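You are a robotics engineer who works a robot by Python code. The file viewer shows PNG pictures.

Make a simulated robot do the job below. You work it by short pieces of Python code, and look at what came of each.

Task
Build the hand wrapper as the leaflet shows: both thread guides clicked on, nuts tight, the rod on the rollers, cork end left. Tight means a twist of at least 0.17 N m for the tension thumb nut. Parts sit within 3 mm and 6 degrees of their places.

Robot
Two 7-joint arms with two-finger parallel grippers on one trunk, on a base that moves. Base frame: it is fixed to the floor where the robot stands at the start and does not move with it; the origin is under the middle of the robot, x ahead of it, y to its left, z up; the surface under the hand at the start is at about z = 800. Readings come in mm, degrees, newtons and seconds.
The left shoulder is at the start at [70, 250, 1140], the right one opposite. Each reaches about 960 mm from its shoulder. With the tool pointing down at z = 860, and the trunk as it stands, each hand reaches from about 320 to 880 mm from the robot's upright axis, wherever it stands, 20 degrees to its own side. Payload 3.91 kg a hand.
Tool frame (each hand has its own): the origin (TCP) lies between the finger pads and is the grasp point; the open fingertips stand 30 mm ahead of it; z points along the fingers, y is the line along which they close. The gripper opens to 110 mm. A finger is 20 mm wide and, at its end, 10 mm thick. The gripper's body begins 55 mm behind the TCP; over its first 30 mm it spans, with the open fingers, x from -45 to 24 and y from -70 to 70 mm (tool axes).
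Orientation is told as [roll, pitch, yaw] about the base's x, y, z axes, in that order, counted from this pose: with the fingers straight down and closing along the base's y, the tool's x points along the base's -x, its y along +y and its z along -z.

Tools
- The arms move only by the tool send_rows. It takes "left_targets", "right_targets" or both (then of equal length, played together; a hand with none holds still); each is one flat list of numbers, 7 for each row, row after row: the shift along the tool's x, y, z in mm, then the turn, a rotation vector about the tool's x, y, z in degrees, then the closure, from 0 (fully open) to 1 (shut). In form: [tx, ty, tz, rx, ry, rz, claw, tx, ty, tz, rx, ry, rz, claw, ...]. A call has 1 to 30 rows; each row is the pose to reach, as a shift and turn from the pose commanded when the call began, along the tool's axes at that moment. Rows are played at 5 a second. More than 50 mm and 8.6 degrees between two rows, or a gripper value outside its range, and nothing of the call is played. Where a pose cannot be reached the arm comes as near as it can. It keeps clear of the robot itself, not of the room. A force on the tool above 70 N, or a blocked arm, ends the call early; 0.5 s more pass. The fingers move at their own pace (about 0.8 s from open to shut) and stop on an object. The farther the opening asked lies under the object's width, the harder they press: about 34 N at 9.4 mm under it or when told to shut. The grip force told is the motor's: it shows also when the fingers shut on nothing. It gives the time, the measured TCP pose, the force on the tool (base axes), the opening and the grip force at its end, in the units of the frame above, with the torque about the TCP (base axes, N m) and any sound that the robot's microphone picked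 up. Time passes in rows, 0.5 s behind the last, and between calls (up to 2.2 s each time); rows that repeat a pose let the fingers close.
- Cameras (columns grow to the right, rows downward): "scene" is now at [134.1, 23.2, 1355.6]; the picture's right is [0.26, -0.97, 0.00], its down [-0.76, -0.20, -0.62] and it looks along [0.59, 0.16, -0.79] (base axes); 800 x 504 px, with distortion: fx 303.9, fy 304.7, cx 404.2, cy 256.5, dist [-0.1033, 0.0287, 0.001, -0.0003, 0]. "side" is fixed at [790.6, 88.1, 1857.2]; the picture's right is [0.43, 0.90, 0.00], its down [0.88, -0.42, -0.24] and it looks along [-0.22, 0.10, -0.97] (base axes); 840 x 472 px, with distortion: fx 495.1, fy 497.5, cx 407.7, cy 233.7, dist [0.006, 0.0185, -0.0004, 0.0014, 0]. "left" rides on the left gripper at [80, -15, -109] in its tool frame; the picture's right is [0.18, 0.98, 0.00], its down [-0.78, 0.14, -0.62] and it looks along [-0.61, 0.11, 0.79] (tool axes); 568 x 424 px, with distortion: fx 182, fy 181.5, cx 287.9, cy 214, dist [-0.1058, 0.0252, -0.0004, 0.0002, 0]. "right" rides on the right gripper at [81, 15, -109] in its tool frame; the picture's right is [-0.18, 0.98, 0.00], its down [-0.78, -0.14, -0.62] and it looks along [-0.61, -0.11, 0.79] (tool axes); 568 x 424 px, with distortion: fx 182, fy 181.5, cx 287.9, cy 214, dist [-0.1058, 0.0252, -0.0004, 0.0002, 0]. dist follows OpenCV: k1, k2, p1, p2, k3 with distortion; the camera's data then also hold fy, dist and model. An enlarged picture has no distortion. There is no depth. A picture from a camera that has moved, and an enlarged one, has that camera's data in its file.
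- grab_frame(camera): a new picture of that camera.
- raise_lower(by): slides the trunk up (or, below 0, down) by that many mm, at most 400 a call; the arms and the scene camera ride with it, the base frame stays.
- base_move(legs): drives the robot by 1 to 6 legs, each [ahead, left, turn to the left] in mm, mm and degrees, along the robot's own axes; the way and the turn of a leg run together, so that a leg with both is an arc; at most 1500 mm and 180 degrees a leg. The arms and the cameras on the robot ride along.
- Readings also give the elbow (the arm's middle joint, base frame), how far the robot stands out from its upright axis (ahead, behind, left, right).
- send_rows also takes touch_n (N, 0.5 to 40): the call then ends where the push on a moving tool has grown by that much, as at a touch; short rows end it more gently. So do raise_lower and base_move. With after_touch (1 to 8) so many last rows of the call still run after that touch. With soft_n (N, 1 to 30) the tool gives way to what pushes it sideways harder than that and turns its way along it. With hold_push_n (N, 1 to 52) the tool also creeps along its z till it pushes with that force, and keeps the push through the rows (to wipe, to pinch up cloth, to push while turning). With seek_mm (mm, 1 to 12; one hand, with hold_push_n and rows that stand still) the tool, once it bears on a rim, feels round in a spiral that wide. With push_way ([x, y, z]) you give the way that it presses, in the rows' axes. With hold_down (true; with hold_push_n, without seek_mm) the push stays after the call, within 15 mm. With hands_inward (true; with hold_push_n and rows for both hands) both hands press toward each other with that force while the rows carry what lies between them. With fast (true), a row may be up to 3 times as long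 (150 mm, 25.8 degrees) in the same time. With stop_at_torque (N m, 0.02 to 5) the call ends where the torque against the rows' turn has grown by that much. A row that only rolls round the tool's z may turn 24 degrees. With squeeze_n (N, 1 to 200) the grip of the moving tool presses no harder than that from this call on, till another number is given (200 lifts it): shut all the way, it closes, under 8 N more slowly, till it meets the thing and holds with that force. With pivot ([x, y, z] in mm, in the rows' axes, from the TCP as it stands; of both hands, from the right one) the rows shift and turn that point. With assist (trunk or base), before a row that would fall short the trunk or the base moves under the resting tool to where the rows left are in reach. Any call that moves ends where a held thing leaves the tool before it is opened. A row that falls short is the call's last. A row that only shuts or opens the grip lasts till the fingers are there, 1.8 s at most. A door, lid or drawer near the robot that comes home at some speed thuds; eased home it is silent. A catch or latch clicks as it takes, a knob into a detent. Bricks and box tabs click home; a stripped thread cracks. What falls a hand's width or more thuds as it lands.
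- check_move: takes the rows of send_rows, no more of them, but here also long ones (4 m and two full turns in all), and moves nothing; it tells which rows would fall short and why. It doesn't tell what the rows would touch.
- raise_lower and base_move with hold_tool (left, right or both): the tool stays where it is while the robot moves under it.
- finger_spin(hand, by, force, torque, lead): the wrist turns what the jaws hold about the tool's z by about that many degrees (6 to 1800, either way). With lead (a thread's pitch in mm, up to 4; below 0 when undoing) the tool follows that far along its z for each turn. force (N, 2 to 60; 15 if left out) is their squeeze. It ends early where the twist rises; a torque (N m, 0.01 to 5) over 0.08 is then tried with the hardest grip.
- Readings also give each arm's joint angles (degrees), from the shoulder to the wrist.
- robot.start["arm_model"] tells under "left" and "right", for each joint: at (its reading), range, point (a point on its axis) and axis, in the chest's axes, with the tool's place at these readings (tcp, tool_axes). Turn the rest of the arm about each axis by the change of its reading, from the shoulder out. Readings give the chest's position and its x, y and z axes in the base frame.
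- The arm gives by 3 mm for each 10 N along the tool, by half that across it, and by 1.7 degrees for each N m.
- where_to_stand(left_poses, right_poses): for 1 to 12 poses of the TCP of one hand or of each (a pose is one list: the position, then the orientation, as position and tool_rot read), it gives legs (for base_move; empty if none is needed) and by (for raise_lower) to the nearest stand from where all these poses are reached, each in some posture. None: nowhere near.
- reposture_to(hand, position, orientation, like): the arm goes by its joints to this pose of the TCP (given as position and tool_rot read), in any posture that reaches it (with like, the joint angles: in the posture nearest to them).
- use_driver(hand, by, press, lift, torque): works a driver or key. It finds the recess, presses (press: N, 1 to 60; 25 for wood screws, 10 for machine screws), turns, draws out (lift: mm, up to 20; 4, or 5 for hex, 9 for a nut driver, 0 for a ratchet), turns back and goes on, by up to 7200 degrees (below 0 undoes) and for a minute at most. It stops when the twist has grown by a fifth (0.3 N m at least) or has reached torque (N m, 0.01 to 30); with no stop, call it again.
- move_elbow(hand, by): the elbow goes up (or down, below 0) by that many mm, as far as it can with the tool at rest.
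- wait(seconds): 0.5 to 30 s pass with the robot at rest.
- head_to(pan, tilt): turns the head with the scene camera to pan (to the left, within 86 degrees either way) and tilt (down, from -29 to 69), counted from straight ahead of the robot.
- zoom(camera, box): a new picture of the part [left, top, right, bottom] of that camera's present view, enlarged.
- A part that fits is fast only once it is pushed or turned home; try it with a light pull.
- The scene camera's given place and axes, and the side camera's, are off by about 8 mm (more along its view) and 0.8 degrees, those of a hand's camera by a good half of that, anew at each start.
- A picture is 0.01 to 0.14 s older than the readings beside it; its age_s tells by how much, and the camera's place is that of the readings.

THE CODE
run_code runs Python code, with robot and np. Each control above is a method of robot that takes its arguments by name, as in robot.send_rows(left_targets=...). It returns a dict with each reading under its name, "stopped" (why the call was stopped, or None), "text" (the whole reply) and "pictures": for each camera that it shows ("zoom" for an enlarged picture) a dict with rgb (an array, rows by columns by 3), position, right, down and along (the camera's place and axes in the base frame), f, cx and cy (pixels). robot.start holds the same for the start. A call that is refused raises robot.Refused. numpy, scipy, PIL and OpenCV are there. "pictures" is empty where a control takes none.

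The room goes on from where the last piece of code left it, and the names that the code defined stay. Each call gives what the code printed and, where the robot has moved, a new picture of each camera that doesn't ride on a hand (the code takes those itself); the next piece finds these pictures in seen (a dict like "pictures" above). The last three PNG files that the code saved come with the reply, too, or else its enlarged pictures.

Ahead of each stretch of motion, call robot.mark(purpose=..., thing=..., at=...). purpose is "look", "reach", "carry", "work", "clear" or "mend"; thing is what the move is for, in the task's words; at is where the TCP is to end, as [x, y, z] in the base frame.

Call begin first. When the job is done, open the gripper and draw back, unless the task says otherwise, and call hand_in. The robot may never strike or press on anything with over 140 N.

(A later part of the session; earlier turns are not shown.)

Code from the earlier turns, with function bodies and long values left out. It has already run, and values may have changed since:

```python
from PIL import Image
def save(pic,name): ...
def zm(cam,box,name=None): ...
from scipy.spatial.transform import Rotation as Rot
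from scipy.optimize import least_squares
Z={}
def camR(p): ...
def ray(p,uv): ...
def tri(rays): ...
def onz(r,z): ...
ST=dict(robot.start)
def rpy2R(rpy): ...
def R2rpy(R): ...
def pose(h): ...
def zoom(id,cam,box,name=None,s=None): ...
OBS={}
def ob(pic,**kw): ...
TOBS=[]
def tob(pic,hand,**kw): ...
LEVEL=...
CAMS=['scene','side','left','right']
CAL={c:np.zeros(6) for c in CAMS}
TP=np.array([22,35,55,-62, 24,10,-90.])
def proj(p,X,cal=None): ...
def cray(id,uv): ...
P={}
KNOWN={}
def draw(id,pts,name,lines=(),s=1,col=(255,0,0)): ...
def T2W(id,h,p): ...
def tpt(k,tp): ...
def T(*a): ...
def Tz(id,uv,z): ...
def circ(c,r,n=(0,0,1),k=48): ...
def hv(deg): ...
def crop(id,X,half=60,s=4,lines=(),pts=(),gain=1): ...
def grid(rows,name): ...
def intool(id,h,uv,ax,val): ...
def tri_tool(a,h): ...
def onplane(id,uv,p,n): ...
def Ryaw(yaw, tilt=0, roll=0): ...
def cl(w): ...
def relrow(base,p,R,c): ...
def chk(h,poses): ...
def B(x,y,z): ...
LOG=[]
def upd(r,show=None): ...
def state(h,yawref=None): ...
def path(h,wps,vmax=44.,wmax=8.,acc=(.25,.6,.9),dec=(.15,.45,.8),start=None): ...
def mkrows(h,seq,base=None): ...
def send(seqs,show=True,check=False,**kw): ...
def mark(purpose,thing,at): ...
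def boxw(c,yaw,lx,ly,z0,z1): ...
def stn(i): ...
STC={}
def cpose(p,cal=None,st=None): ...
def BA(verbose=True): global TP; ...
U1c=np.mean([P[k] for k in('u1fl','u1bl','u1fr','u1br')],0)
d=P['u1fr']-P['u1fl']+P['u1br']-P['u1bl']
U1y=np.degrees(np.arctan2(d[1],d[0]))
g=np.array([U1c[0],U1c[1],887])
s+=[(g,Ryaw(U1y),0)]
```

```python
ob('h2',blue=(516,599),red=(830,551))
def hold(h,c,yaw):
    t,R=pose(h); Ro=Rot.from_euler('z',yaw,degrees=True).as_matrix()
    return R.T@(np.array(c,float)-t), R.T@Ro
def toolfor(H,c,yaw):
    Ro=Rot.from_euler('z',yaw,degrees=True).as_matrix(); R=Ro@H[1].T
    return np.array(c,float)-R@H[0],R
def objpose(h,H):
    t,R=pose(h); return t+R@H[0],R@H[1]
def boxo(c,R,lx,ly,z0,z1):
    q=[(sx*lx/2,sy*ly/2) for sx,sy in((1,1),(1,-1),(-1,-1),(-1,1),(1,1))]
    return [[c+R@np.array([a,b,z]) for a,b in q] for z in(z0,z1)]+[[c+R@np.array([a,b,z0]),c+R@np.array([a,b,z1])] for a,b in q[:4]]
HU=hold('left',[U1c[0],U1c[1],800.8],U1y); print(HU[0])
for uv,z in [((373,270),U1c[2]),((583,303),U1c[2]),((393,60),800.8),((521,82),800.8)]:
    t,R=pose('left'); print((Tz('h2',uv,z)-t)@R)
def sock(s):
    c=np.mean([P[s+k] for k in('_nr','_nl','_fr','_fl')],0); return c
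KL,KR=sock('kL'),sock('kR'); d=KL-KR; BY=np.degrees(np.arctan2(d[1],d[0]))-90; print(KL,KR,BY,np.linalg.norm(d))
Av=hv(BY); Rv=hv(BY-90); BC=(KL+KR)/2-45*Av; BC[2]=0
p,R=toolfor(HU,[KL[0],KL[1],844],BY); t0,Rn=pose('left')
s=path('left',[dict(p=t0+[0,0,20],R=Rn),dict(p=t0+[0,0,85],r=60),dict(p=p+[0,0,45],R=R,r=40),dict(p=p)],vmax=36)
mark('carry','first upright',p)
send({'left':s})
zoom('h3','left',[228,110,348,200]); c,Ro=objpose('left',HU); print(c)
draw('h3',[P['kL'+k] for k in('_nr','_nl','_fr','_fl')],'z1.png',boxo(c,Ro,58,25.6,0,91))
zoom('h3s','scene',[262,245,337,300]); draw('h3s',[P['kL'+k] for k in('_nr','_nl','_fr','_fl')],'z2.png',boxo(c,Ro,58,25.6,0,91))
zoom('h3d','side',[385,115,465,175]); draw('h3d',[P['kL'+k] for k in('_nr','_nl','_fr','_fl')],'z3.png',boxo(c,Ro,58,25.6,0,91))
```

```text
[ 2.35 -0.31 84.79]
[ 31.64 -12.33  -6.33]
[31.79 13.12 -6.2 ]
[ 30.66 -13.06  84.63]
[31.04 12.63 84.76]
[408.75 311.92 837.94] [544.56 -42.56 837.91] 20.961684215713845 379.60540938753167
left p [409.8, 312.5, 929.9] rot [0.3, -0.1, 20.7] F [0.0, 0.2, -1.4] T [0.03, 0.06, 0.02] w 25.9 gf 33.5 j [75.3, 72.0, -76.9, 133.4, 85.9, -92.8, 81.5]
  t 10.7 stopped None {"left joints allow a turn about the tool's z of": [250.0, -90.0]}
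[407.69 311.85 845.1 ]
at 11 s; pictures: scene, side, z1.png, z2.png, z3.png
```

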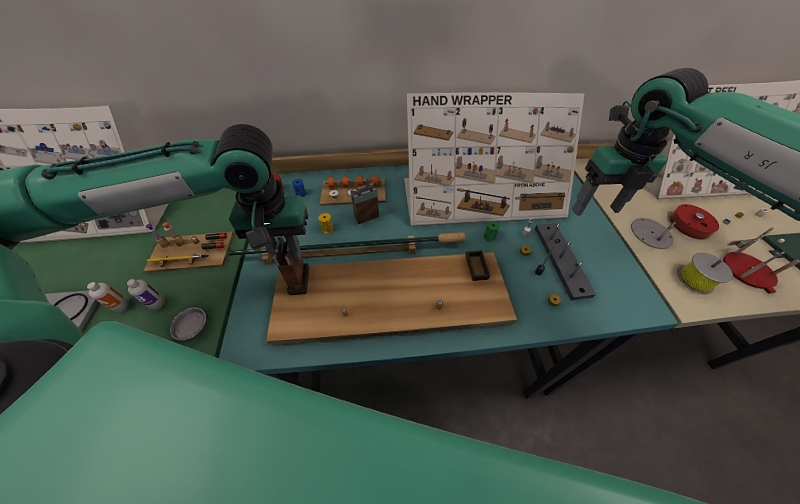

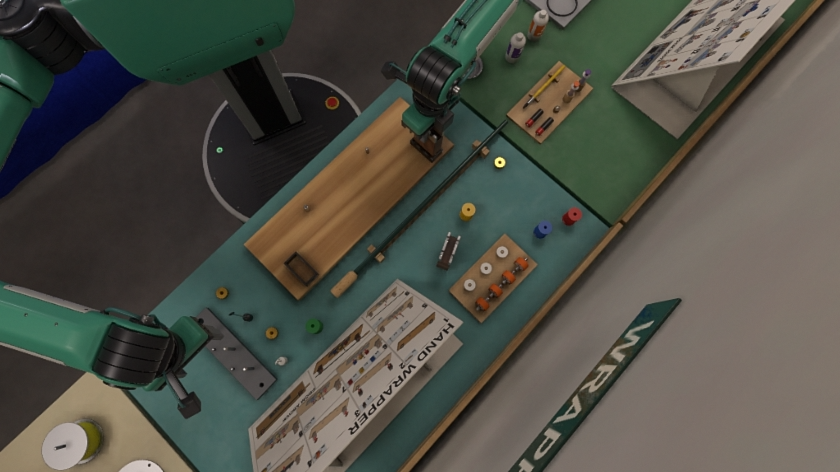

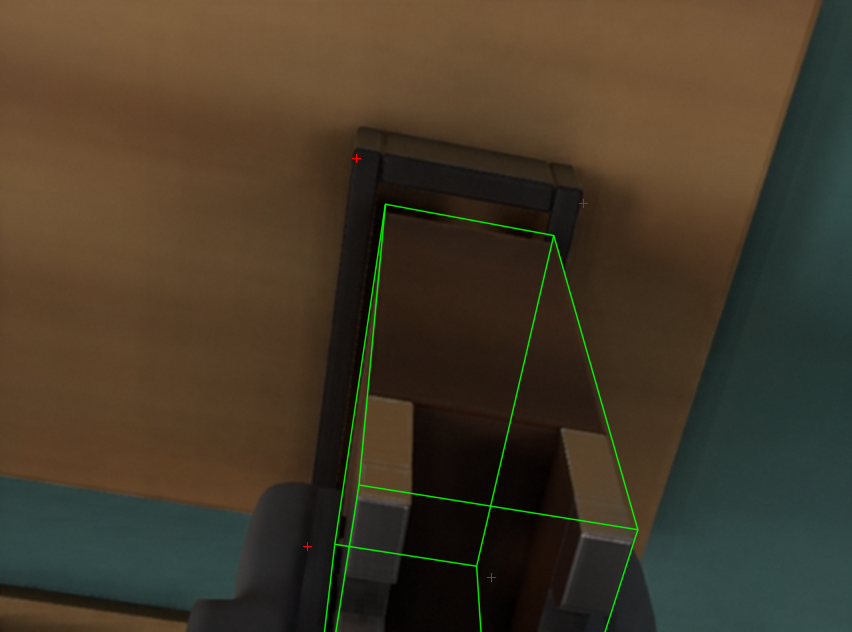

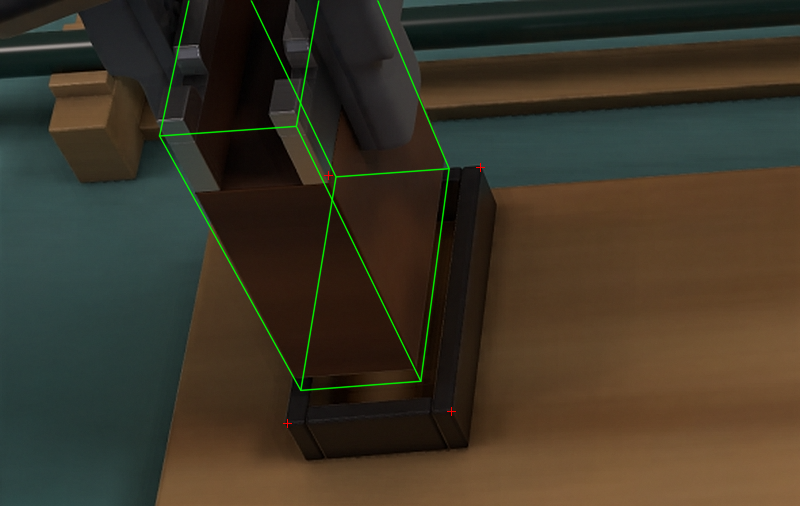

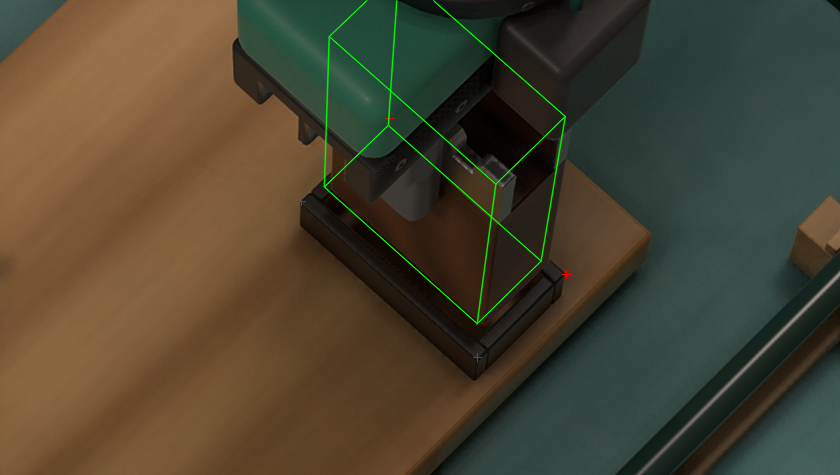

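```python
for i,h in(('Lg','left'),('h1','left'),('h2','left'),('h3','left'),('Rg','right'),('h1r','right')):
    t,R=Z[i]['tool'][h]; print(i,(np.array(Z[i]['position'])-t)@R,np.degrees(Rot.from_matrix(R.T@camR(Z[i])).as_rotvec()),Z[i]['age_s'])
r=robot.zoom(camera='left',box=[228,110,348,200]); print(r.keys(), r['pictures']['zoom']['position'],Z['h3']['position'])
r=robot.grab_frame(camera='left'); print(r.keys(), r['pictures']['left']['position'])
```

```text
Lg [  77.25  -14.62 -110.67] [-31.61 -26.26  76.65] 0.118
h1 [  78.12  -14.58 -109.11] [-31.6  -26.34  76.65] 0.128
h2 [  80.09  -13.75 -109.15] [-31.38 -26.37  76.62] 0.131
h3 [  78.14  -14.62 -109.21] [-31.5  -26.15  76.59] 0.112
Rg [  80.79   13.71 -110.68] [-27.73 -33.1   96.21] 0.113
h1r [  80.44   14.07 -110.44] [-27.64 -32.94  96.12] 0.124
dict_keys(['stopped', 'text', '4.43 times; it has an f, cx and cy of its own', 'pictures']) [ 341.9  270.6 1038.9] [ 341.9  270.6 1038.9]
dict_keys(['stopped', 'text', 'taken', 'pictures']) [ 341.9  270.6 1038.9]
at 11 s; pictures: 086_zoom.png
```

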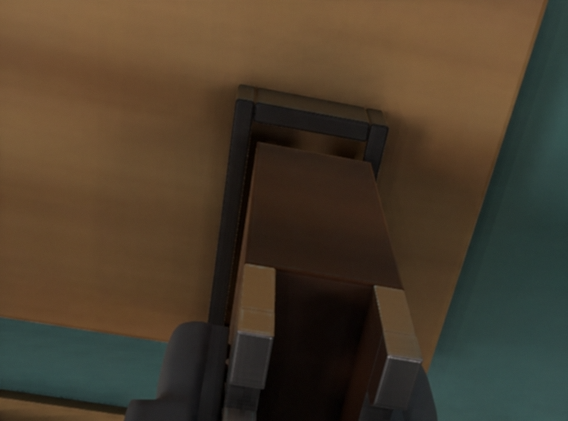

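```python
np.set_printoptions(precision=4,suppress=True,linewidth=160)
for i in('A','Lf2','h3s'): print(i,Z[i]['position'],Z[i]['along'],Z[i]['right'])
print(ST['chest position'],ST['chest axes'])
r=robot.grab_frame(camera='right'); q=r['pictures']['right']; print(q['position'],q['along'],Z['h1r']['position'],Z['h1r']['along'])
for t in LOG: print([l for l in t.split('\n') if l.startswith(('right_pos','right_tool','chest','robot x'))])
np.set_printoptions(precision=2,suppress=True,linewidth=160)
```

```text
A [ 134.1   23.2 1355.6] [ 0.5946  0.1594 -0.7881] [ 0.2594 -0.9658  0.0005]
Lf2 [ 134.3   22.  1353.1] [ 0.5945  0.16   -0.788 ] [ 0.2594 -0.9658 -0.0004]
h3s [ 133.9   21.9 1354. ] [ 0.5947  0.1601 -0.7878] [ 0.2595 -0.9657 -0.0004]
[4.0, -0.1, 1137.3] [[1.0, 0.0, -0.0037], [0.0, 1.0, -0.0005], [0.0037, 0.0005, 1.0]]
[ 718.  -225.6 1102.4] [-0.6022 -0.1283 -0.788 ] [ 718.4 -225.2 1102.9] [-0.6019 -0.1282 -0.7882]
['right_position: [638.4, -242.5, 992.6]', 'right_tool_rot: [0.0, -0.1, -157.9]', 'robot x, y, heading: [-3.0, -1.0, -0.2]', 'chest position: [3.6, 0.6, 1136.3]', 'chest axes: [[1.0, 0.0, -0.0039], [0.0, 1.0, -0.0006], [0.0039, 0.0006, 1.0]]']
['right_position: [638.7, -242.8, 992.1]', 'right_tool_rot: [0.0, -0.1, -157.9]', 'robot x, y, heading: [-3.0, -1.0, -0.2]', 'chest position: [3.6, 0.7, 1136.3]', 'chest axes: [[1.0, 0.0, -0.0039], [0.0, 1.0, -0.0007], [0.0039, 0.0007, 1.0]]']
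['right_position: [638.8, -243.2, 991.6]', 'right_tool_rot: [0.0, -0.1, -157.8]', 'robot x, y, heading: [-3.0, -1.0, -0.2]', 'chest position: [4.0, -0.1, 1137.3]', 'chest axes: [[1.0, 0.0, -0.0037], [0.0, 1.0, -0.0005], [0.0037, 0.0005, 1.0]]']
at 11 s; pictures: none, as the robot has not moved
```

```python
def mount(h,pitch):
    y=-15 if h=='left' else 15; p=np.array([80.5,y,-109.]); u=np.array([-p[0],-p[1],0])/np.hypot(p[0],p[1])
    al=u*np.sin(pitch)+np.array([0,0,1])*np.cos(pitch); ri=np.array([u[1],-u[0],0]); ri*=np.sign(ri[1]); return p,np.array([ri,np.cross(al,ri),al]).T
pp=[]
for i,h in(('Lg','left'),('h1','left'),('h2','left'),('h3','left'),('Rg','right'),('h1r','right')):
    t,R=Z[i]['tool'][h]; a=R.T@np.array(Z[i]['along']); pp.append(np.degrees(np.arccos(a[2]/np.linalg.norm(a))))
print(pp); PITCH=np.radians(np.mean(pp)); print(mount('left',PITCH)[1].T, np.degrees(np.arctan2(np.hypot(80.5,15),109-5)))
def toolfromcam(h,p):
    m,Rm=mount(h,PITCH); u,_,vt=np.linalg.svd(camR(p)); R=u@vt@Rm.T; return np.array(p['position'],float)-R@m,R
for i,h in(('Lg','left'),('h1','left'),('h2','left'),('h3','left'),('Rg','right'),('h1r','right')):
    t,R=toolfromcam(h,Z[i]); print(i,t,R2rpy(R),'reading-cam',Z[i]['tool'][h][0]-t,R2rpy(Z[i]['tool'][h][1])-R2rpy(R))
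OLD={i:Z[i]['tool'] for i in Z}
t0={'left':toolfromcam('left',Z['Lg']),'right':toolfromcam('right',Z['Rg'])}
for i in('Lg','Rg','Sg','Sgl','Dgl','Sf','Lf','Rf'): Z[i]['tool']=t0
ob('h3',kL_nr=(355,149),kL_nl=(582,190))
ob('h3s',kL_nl=(287,422),kL_nr=(453,411),kL_fr=(481,166))
ob('h3d',kL_nr=(301,203),kL_fr=(478,359),kL_fl=(565,275))
BA()
```

```text
[np.float64(37.95615855587003), np.float64(37.98818832574461), np.float64(37.861095389105444), np.float64(37.81502594236853), np.float64(38.03460192742552), np.float64(37.883126445264644)]
[[ 0.18  0.98  0.  ]
 [-0.78  0.14 -0.61]
 [-0.6   0.11  0.79]] 38.21553203374545
Lg [ 512.25  484.48 1126.32] [ 0.01 -0.01 -0.1 ] reading-cam [-3.35 -0.18 -1.72] [-0.11  0.01  0.3 ]
h1 [599.67 456.31 939.8 ] [ -0.14   0.05 -24.83] reading-cam [-2.37  0.99 -0.2 ] [-0.06  0.05  0.33]
h2 [600.71 457.14 885.67] [  0.18  -0.16 -24.73] reading-cam [-0.61 -0.34 -0.07] [ 0.12 -0.04  0.33]
h3 [411.77 313.46 929.97] [ 0.37  0.02 20.48] reading-cam [-1.97 -0.96 -0.07] [-0.07 -0.12  0.22]
Rg [ 575.81  -43.74 1086.14] [-0.04 -0.02  0.25] reading-cam [-0.01  0.84 -1.84] [-0.06  0.12 -0.25]
h1r [ 638.2  -242.29  993.99] [   0.07   -0.08 -157.53] reading-cam [ 0.2  -0.21 -1.39] [-0.07 -0.02 -0.37]
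rms 0.5619886441764587
scene [ 8.65  2.82 -4.23 -0.12  0.27 -0.34] [0.65 0.65 0.41 0.08 0.07 0.06]
side [-2.4   6.77  2.25 -0.24  0.03 -0.05] [1.45 1.36 0.59 0.08 0.08 0.04]
left [-0.44 -0.66  3.35  0.26 -0.4   0.08] [0.2  0.29 0.3  0.11 0.08 0.06]
right [ 4.88 -3.58  0.33  0.13  0.14  0.24] [0.18 0.28 0.3  0.08 0.06 0.06]
TP [ 23.11  25.1   45.75 -64.16  24.53   6.63 -88.04]
last stations [('left', array([-0.3 , -0.08, -0.33,  0.09, -0.15, -0.03]))]
red [687.04 527.23 842.57] [0.52 0.36 0.41]
blue [685.14 456.13 842.58] [0.46 0.28 0.4 ]
yellow [581.7 327.7 842.6] [0.37 0.31 0.4 ]
nut1 [507.93 447.92 813.71] [0.39 0.33 0.47]
w1 [690.88 355.7  821.71] [0.54 0.44 0.69]
green [663.44 -65.61 842.59] [0.34 0.34 0.4 ]
nut2 [ 636.87 -151.92  813.77] [0.33 0.32 0.44]
nut3 [ 515.44 -216.13  813.68] [0.38 0.4  0.48]
pbig [ 552.43 -275.51  814.61] [0.39 0.43 0.57]
psmall [ 723.29 -207.26  814.53] [0.39 0.39 0.56]
s_small [ 685.97 -211.23  869.71] [0.35 0.36 0.45]
s_mid [ 634.77 -232.19  869.73] [0.36 0.36 0.45]
s_big [ 582.49 -253.1   869.79] [0.39 0.4  0.46]
gp_big [ 618.27 -267.61  826.11] [0.36 0.41 0.53]
gp_small [ 670.12 -246.78  826.07] [0.37 0.41 0.55]
kR_nr [519.72 -71.18 839.67] [0.31 0.31 0.42]
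kR_fr [582.18 -47.21 839.69] [0.36 0.34 0.41]
kR_fl [570.28 -15.14 839.6 ] [0.34 0.32 0.42]
b_fr [599.14 -75.17 822.82] [0.47 0.4  0.6 ]
w3 [724.26 261.01 821.69] [0.6  0.56 0.73]
w2 [707.43 307.98 821.7 ] [0.69 0.65 0.74]
kL_nr [385.43 283.67 839.63] [0.3  0.27 0.41]
kL_nl [373.01 316.62 839.7 ] [0.31 0.29 0.41]
kL_fr [448.05 307.65 839.69] [0.32 0.28 0.4 ]
kL_fl [436.32 340.44 839.64] [0.35 0.31 0.42]
b_fl [430.35 373.09 822.73] [0.4  0.4  0.57]
kR_nl [507.36 -38.33 839.68] [0.34 0.36 0.42]
pinR [428.84  17.59 844.28] [0.33 0.34 0.8 ]
b_nr [ 441.87 -135.13  822.82] [0.4  0.42 0.59]
pinL [363.94 189.49 844.26] [0.46 0.47 0.96]
b_nl [272.53 312.34 822.85] [0.46 0.52 0.59]
u1fl [569.38 457.14 893.81] [0.33 0.29 0.38]
u1bl [579.67 480.72 893.63] [0.35 0.29 0.39]
u1fr [621.77 433.34 893.77] [0.38 0.27 0.37]
u1br [632.24 456.84 893.7 ] [0.4  0.29 0.38]
gw [ 698.13 -152.43  824.49] [0.37 0.36 0.61]
gb [ 585.79 -185.41  825.5 ] [0.37 0.38 0.67]
at 11 s; pictures: none, as the robot has not moved
```

```python
def show(id,name,gain=1,gamma=1):
    im=np.clip(255*((np.asarray(Z[id]['rgb']).astype(float)*gain/255).clip(0,1))**gamma,0,255).astype(np.uint8); Image.fromarray(im).save(name)
show('h3s','z1.png',1.6,.7);show('h3d','z2.png',1.6,.7);show('h3','z3.png',1.6,.7)
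```

```text
at 11 s; pictures: z1.png, z2.png, z3.png
```

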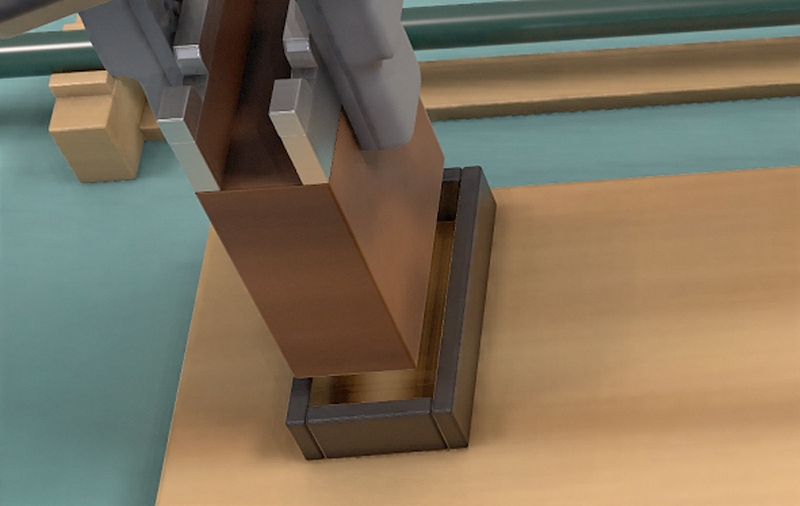

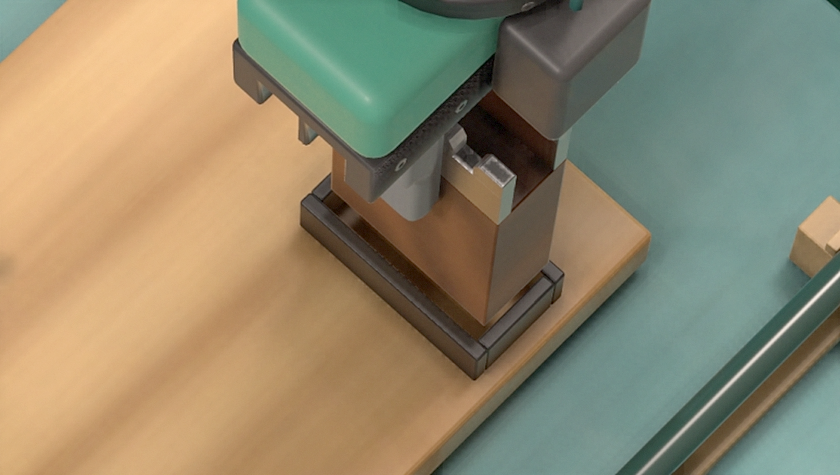

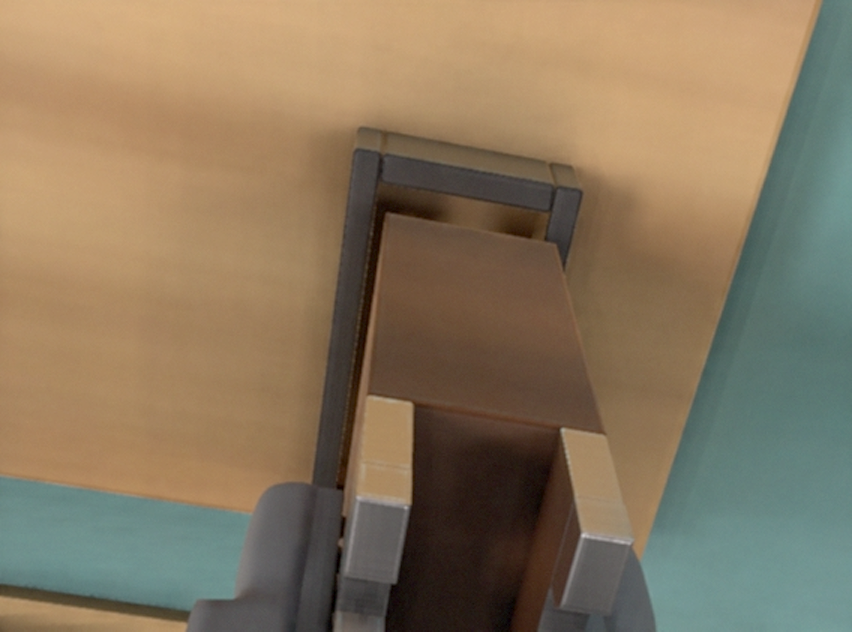

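```python
def setboard():
    global KL,KR,BY,Av,Rv,BC
    KL,KR=sock('kL'),sock('kR'); d=KL-KR; BY=np.degrees(np.arctan2(d[1],d[0]))-90
    Av=hv(BY); Rv=hv(BY-90); BC=(KL+KR)/2-45*Av; BC[2]=0; print('board',BC,BY,np.linalg.norm(d))
def toB(X): X=np.array(X,float)-BC; return np.array([X@Rv,X@Av,X[2]])
setboard()
def fitbox(obs,c0,yaw0,L=58,W=25.6,free=True):
    # obs: (pic,(sx,sy,z),uv); object x along its length
    def res(x):
        R=Rot.from_euler('z',x[3],degrees=True).as_matrix()@Rot.from_euler('xy',x[4:6],degrees=True).as_matrix(); o=[]
        for i,(sx,sy,z),uv in obs: o+=list(proj(Z[i],x[:3]+R@np.array([sx*L/2,sy*W/2,z]))-uv)
        return np.r_[o,x[4:6]*(1 if free else 100)]
    s=least_squares(res,np.r_[c0,yaw0,0,0]); print('  fit',toB(s.x[:3]),'yaw-BY',round(s.x[3]-BY,2),'tilt',s.x[4:6],'res',s.fun.round(0)); return s.x
xu=fitbox([('h3s',(-1,1,0),(295,378)),('h3s',(-1,-1,0),(417,368)),('h3s',(1,-1,0),(445,160)),('h3s',(-1,1,67.5),(195,193)),('h3s',(-1,-1,67.5),(330,183)),('h3s',(-1,1,91),(158,119)),('h3s',(-1,-1,91),(295,110)),
 ('h3d',(-1,-1,0),(332,189)),('h3d',(1,-1,0),(485,326)),('h3d',(1,1,0),(549,262)),('h3d',(1,-1,67.5),(498,225)),('h3d',(1,1,67.5),(566,159)),
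 ('h3',(-1,-1,0),(385,212)),('h3',(-1,1,0),(557,243)),('h3',(-1,-1,67.5),(367,394)),('h3',(-1,1,67.5),(606,434)),('h3',(-1,-1,91),(356,498)),('h3',(-1,1,91),(633,541))],KL+[0,0,6],BY)
xk=fitbox([('h3s',(-1,1,0),(287,422)),('h3s',(-1,-1,0),(453,411)),('h3s',(1,-1,0),(481,166)),('h3d',(-1,-1,0),(301,203)),('h3d',(1,-1,0),(478,359)),('h3d',(1,1,0),(565,275)),('h3',(-1,-1,0),(354,148)),('h3',(-1,1,0),(583,190))],KL,BY,67.3,35.2,False)
print([toB(Tz('h3',uv,KL[2])) for uv in[(378,179),(550,210)]],[toB(Tz('h3s',uv,KL[2])) for uv in[(308,406),(432,398),(461,179)]])
t,R=toolfromcam('left',Z['h3']); print((xu[:3]-t)@R, (xu[:3]-pose('left')[0])@pose('left')[1])
```

```text
board [435.7  118.66   0.  ] 20.70231654528368 379.57056290448594
  fit [-191.08   46.2   848.01] yaw-BY 0.1 tilt [0.41 0.23] res [ 1.  0. -0.  1. -0. -2.  2.  1. -1.  2. -0.  2. -0.  2. -0. -1.  0. -1.  0. -0.  0.  0.  0. -1.  2. -0. -1. -0. -1. -1. -0. -0. -2.  1.  2.  3.  0.  0.]
  fit [-189.85   44.96  839.47] yaw-BY 0.12 tilt [0. 0.] res [ 1.  2. -1. -0.  1. -0.  0. -1. -0.  1.  0. -1.  0. -0. -1.  1.  0.  0.]
[array([-176.33,   14.99,  839.67]), array([-203.12,   14.82,  839.67])] [array([-203.61,   15.32,  839.67]), array([-176.81,   14.89,  839.67]), array([-176.66,   74.97,  839.67])]
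[ 0.25 -0.14 81.96] [-1.76  0.17 81.9 ]
at 11 s; pictures: none, as the robot has not moved
```

```python
def moved(h,dp,dR=None,about=None):
    t,R=pose(h); dR=np.eye(3) if dR is None else dR; about=t if about is None else np.array(about)
    return about+dR@(t-about)+np.array(dp,float),dR@R
def objR(x): return Rot.from_euler('z',x[3],degrees=True).as_matrix()@Rot.from_euler('xy',x[4:6],degrees=True).as_matrix()
dR=Rot.from_euler('z',xk[3],degrees=True).as_matrix()@objR(xu).T
dxy=xk[:3]-xu[:3]; dxy[2]=0
p,R=moved('left',dxy,dR,xu[:3])
s=[(p+[0,0,-dz],R,0) for dz in(1.5,4,7,11,15,19,22,24,25.5,27,28)]
mark('carry','first upright',p-[0,0,25])
z0=ST['left_position'][2]
send({'left':s},touch_n=5); print(z0-ST['left_position'][2])
zoom('h4s','scene',[262,245,337,300]); show('h4s','z1.png',1.6,.7)
```

```text
left p [408.4, 310.8, 909.5] rot [-0.1, -0.3, 20.7] F [0.0, 0.0, 0.4] T [0.01, 0.06, 0.0] w 25.9 gf 33.3 j [72.8, 72.2, -78.0, 133.6, 82.7, -90.1, 81.5]
  t 12.9 stopped stopped in row 9 (left hand): the force on the tool changed by as much as was asked; the commanded pose now lies on the row's line, as far along as the tool got {"left joints allow a turn about the tool's z of": [250.0, -90.0], 'stopped in row 9 (left hand)': "the force on the tool changed by as much as was asked; the commanded pose now lies on the row's line, as far along as the tool got"}
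20.399999999999977
at 13 s; pictures: scene, side, z1.png
```

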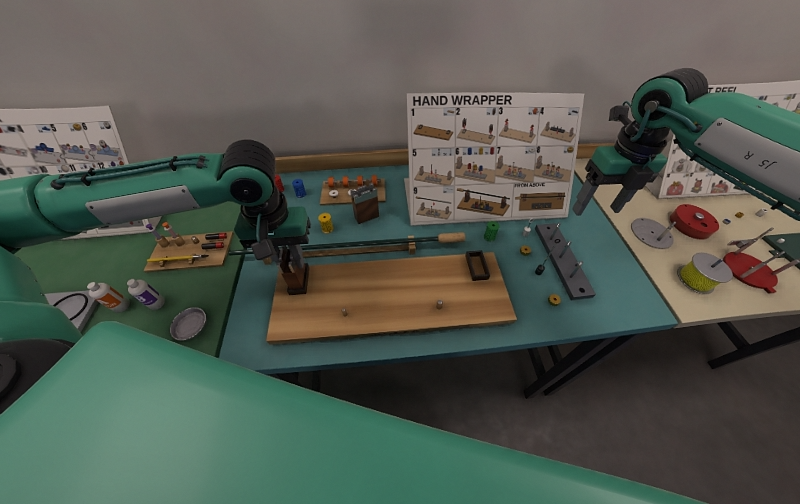

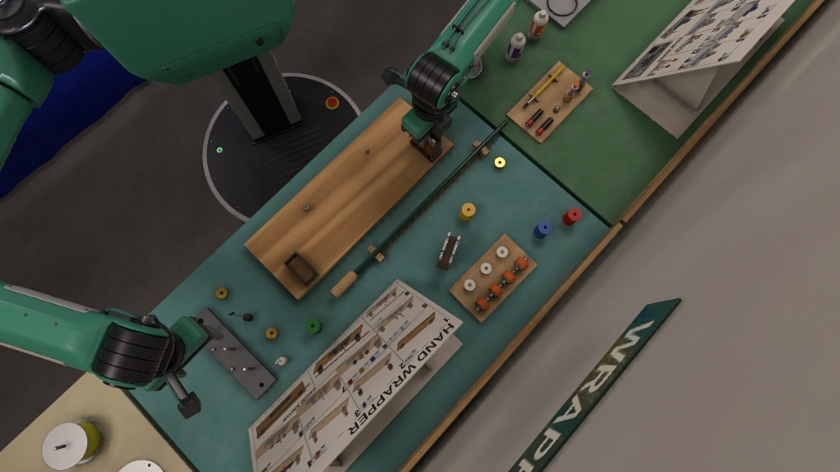

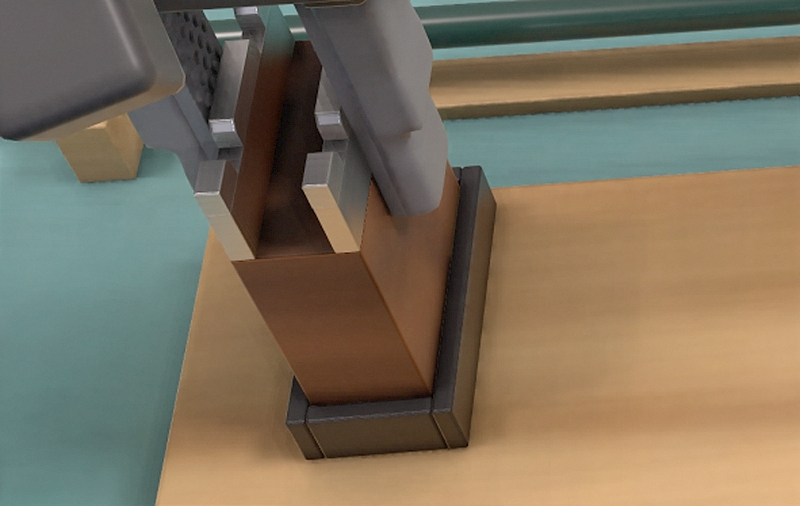

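```python
zoom('h4d','side',[385,115,465,175]); show('h4d','z1.png',1.6,.7)
zoom('h4','left',[228,110,348,200]); show('h4','z2.png',1.6,.7)
print(toolfromcam('left',Z['h4'])[0]-toolfromcam('left',Z['h3'])[0])
print('socket outer bottom',toB(T('h3s',(468,446),'h3d',(302,225))[0]),toB(T('h3s',(496,203),'h3d',(476,380))[0]), toB(T('h3s',(468,446),'h3',(360,127))[0]))
for uv in[(232,261),(361,252)]: print(toB(onplane('h4s',uv,KL-29*Av,Av)))
for uv in[(195,194),(330,185)]: print(toB(onplane('h4s',uv,KL-29*Av,Av)))
```

```text
[ -1.23  -1.05 -21.  ]
socket outer bottom [-172.47   11.55  824.11] [-172.56   78.74  824.38] [-172.44   11.49  824.24]
[-202.96   16.    894.45]
[-177.2    16.    894.25]
[-202.88   16.    917.63]
[-176.84   16.    917.37]
at 13 s; pictures: z1.png, z2.png
```

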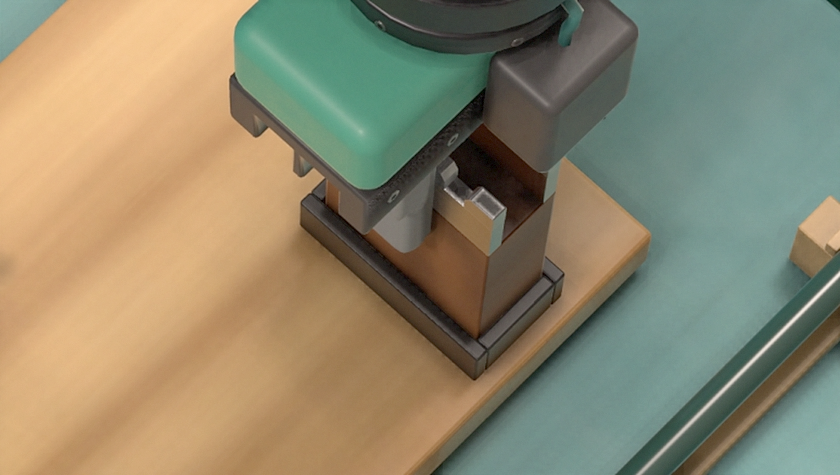

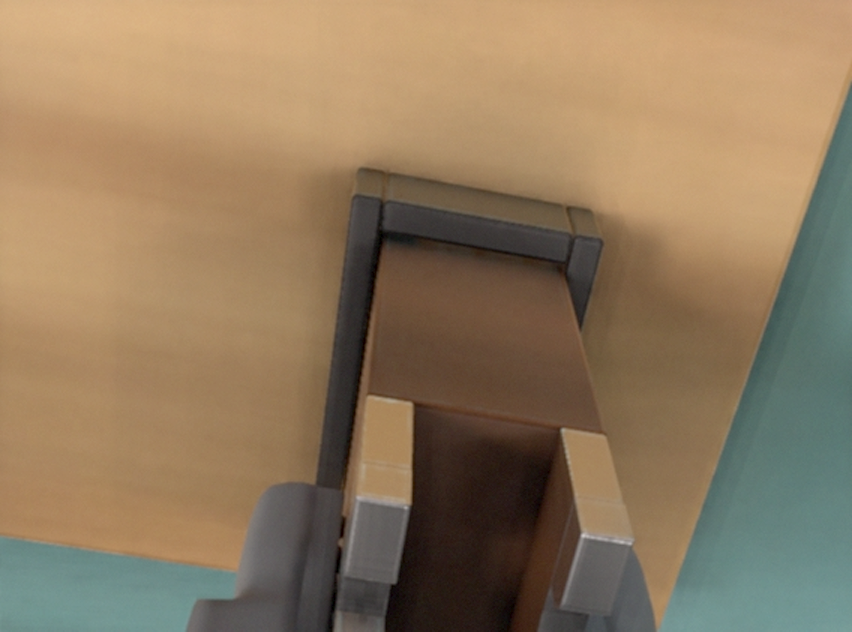

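```python
p,R=pose('left')
mark('work','first upright',p-[0,0,2.5])
s=[(p+[0,0,-dz],R,0) for dz in(2,4,6,7.5,9,10)]
send({'left':s},touch_n=20)
zoom('h5s','scene',[262,245,337,300]); show('h5s','z1.png',1.6,.7)
zoom('h5','left',[228,110,348,200]); show('h5','z2.png',1.6,.7)
print(toolfromcam('left',Z['h5'])[0]-toolfromcam('left',Z['h4'])[0])
```

```text
left p [408.6, 310.6, 909.5] rot [-0.2, -0.3, 20.7] F [-0.4, -0.7, 0.0] T [-0.03, -0.01, 0.02] w 25.9 gf 33.8 j [72.6, 72.1, -77.8, 133.6, 82.6, -90.1, 81.5]
  t 14.7 stopped stopped in row 6 (left hand): the force on the tool changed by as much as was asked; the commanded pose now lies on the row's line, as far along as the tool got {"left joints allow a turn about the tool's z of": [250.0, -90.0], 'stopped in row 6 (left hand)': "the force on the tool changed by as much as was asked; the commanded pose now lies on the row's line, as far along as the tool got"}
[ 0.2  -0.27 -0.1 ]
at 15 s; pictures: scene, side, z1.png, z2.png
```

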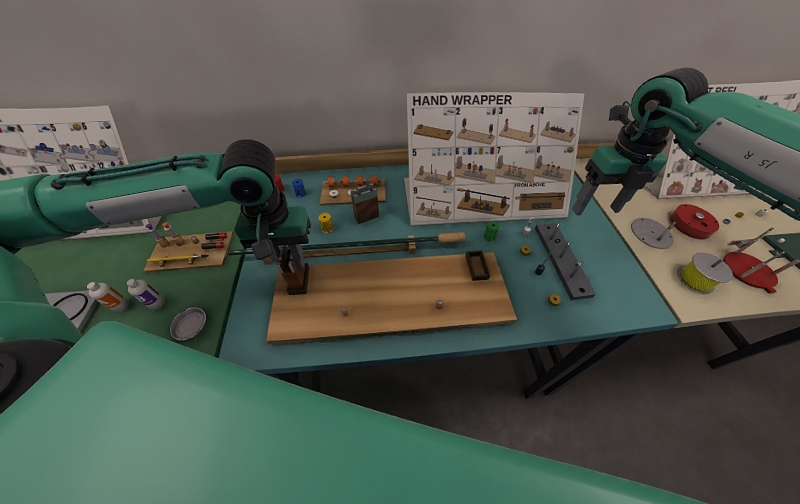

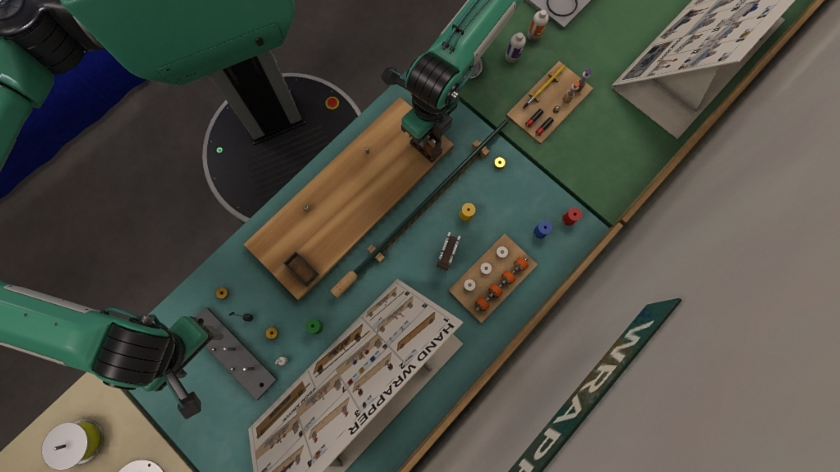

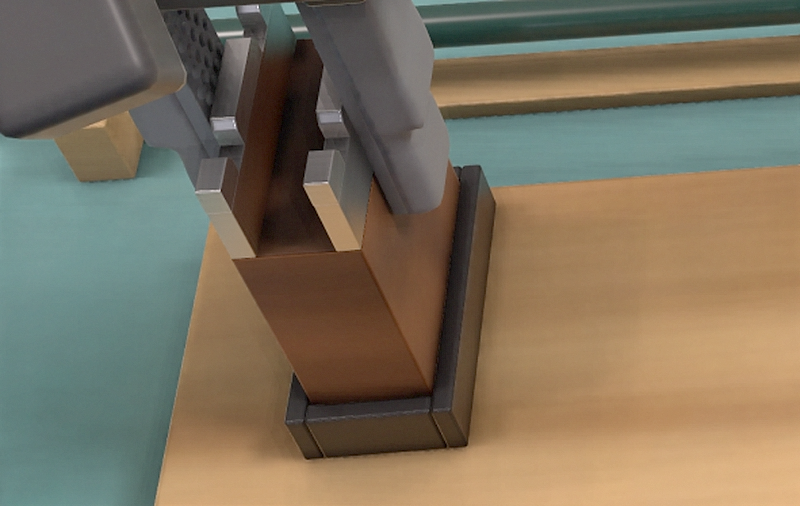

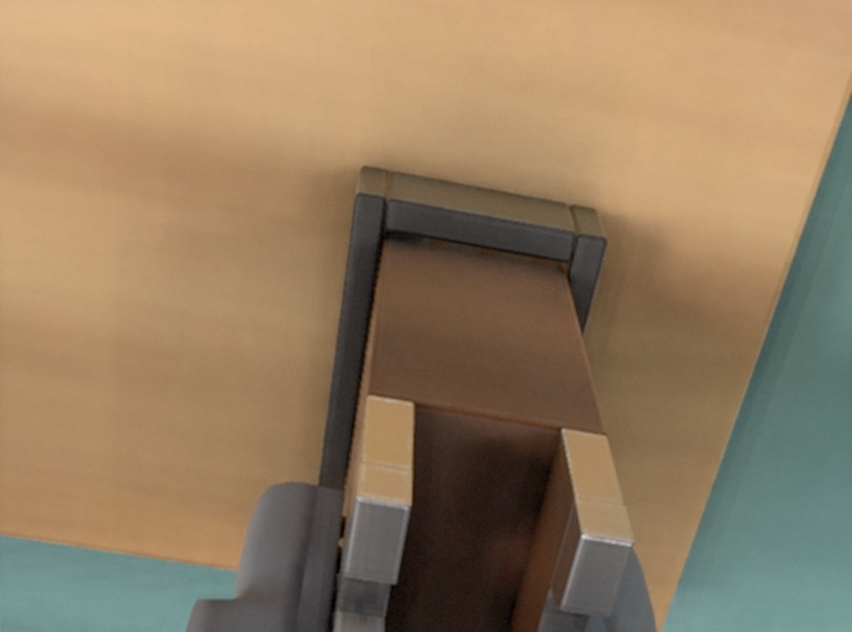

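```python
xa=fitbox([('U1s',(-1,-1,91),(263,209)),('U1s',(1,-1,91),(461,92)),('U1s',(-1,1,91),(201,166)),('U1s',(1,1,91),(398,51)),('U1s',(-1,-1,67.5),(297,279)),('U1s',(1,-1,67.5),(487,167)),('U1s',(-1,-1,0),(385,473)),('U1s',(1,-1,0),(558,359)),
('U1d',(-1,-1,91),(372,58)),('U1d',(1,-1,91),(391,313)),('U1d',(-1,1,91),(490,57)),('U1d',(1,1,91),(510,311)),('U1d',(-1,-1,67.5),(347,98)),('U1d',(1,-1,67.5),(366,346)),('U1d',(-1,-1,0),(281,197)),('U1d',(1,-1,0),(299,432))],[600,458,802],-24.5)
xb=fitbox([('h4s',(-1,1,67.5),(232,261)),('h4s',(-1,-1,67.5),(361,252)),('h4s',(-1,1,91),(195,194)),('h4s',(-1,-1,91),(330,185)),('h4d',(1,-1,67.5),(487,256)),('h4d',(1,1,67.5),(555,192)),('h4d',(1,-1,91),(492,221))],KL-[0,0,15],BY)
print('table',[T('U2s',(520,388),'U2d',(287,383))[0][2],T('U1s',(385,473),'U1d',(281,197))[0][2]])
print('board top',P['b_fl'][2],'sock bottom R',T('S2',(489,227),'R3',(383,424))[0])
zoom('k1','scene',[462,246,496,286]); show('k1','z1.png',1.8,.7)
zoom('k2','side',[275,245,325,292]); show('k2','z2.png',1.8,.7)
zoom('k3','scene',[485,290,525,330]); show('k3','z3.png',1.8,.7)
```

```text
fit [-258.24  274.06  802.75] yaw-BY -45.1 tilt [-0.02  0.04] res [-0.  0. -0. -0. -1. -2.  0. -1. -1.  4.  1. -1. -1.  1.  1. -1. -1. -1. -0.  2. -0. -1.  1.  2. -0. -2. -0.  1.  1. -1. -0.  2. -0.  0.]
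  fit [-190.74   45.13  826.67] yaw-BY -0.2 tilt [ 0.62 -0.07] res [ 1.  0. -0.  1.  1. -1. -1. -0.  1.  1. -0. -1. -0. -1.  1. -0.]
table [np.float64(802.6942979928785), np.float64(803.228200313253)]
board top 822.732048218461 sock bottom R [522.12 -73.55 820.73]
at 15 s; pictures: z1.png, z2.png, z3.png
```

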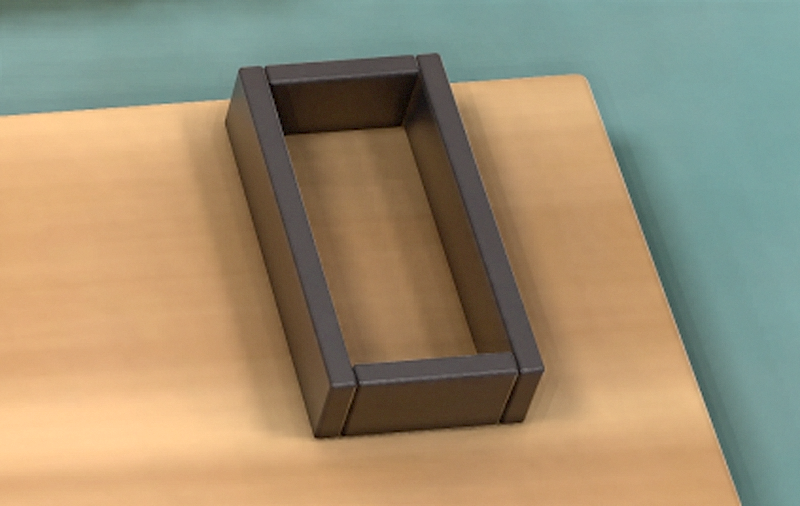

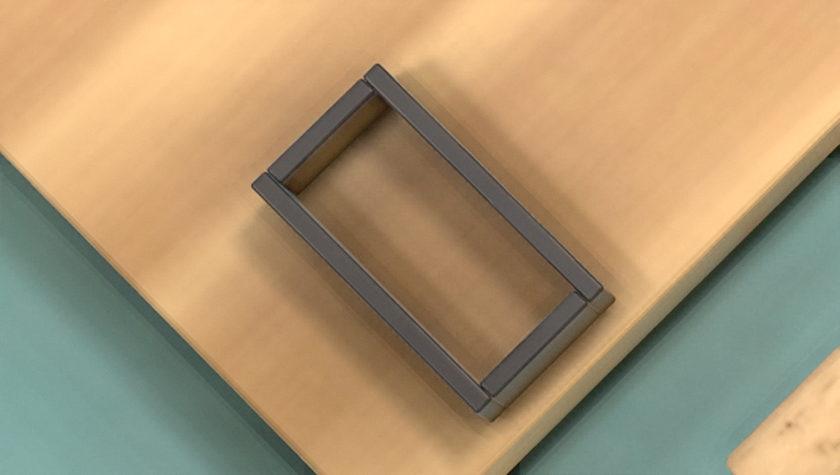

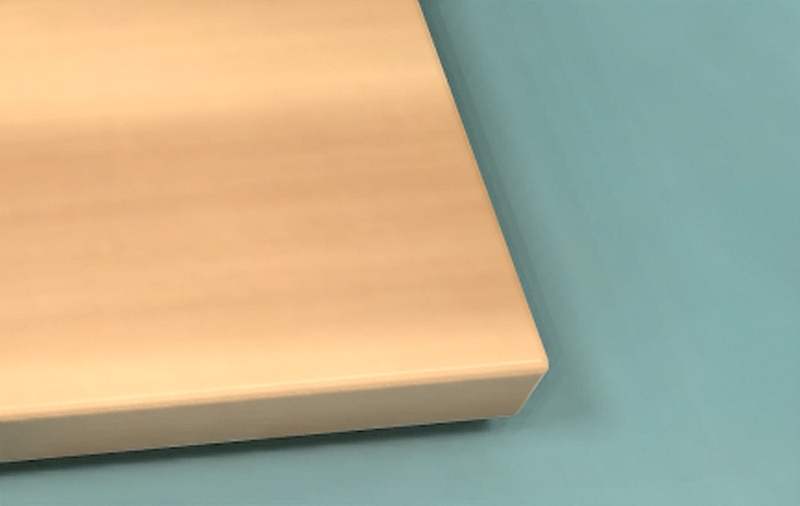

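```python
print('plate bottom nl',T('B',(548,447),'F',(252,120),'R1',(176,171)))
print('plate bottom fl',T('Gs',(281,128),'Gr',(547,583)))
print('tray bottom fl',T('Ros',(65,447),'Rod',(54,281)) )
print('rod rest',T('Rs',(105,392),'Rr',(547,149)),T('Rs',(166,388),'Rr',(547,149)))
print('board bottom nr',T('k3',(514,416),'R3',(196,238)))
print('sock',T('k1',(225,122),'k2',(615,299)))
zoom('k4','scene',[348,205,384,228]); show('k4','z1.png',2,.7)
zoom('k5','side',[430,250,465,275]); show('k5','z2.png',2,.7)
zoom('k6','right',[0,120,230,300]); show('k6','z3.png',1.5,.7)
```

```text
plate bottom nl (array([ 530.22, -255.18,  800.79]), [1.1, 1.1, 0.0])
plate bottom fl (array([ 725.11, -177.02,  801.43]), [0.1, 0.1])
tray bottom fl (array([675.88, 293.88, 810.31]), [86.2, 86.2])
rod rest (array([567.18, 108.41, 786.3 ]), [4.7, 4.7]) (array([563.07,  98.37, 801.03]), [0.6, 0.6])
board bottom nr (array([ 439.96, -136.27,  809.75]), [2.6, 2.6])
sock (array([570.04, -14.57, 824.28]), [0.1, 0.1])
at 15 s; pictures: z1.png, z2.png, z3.png
```

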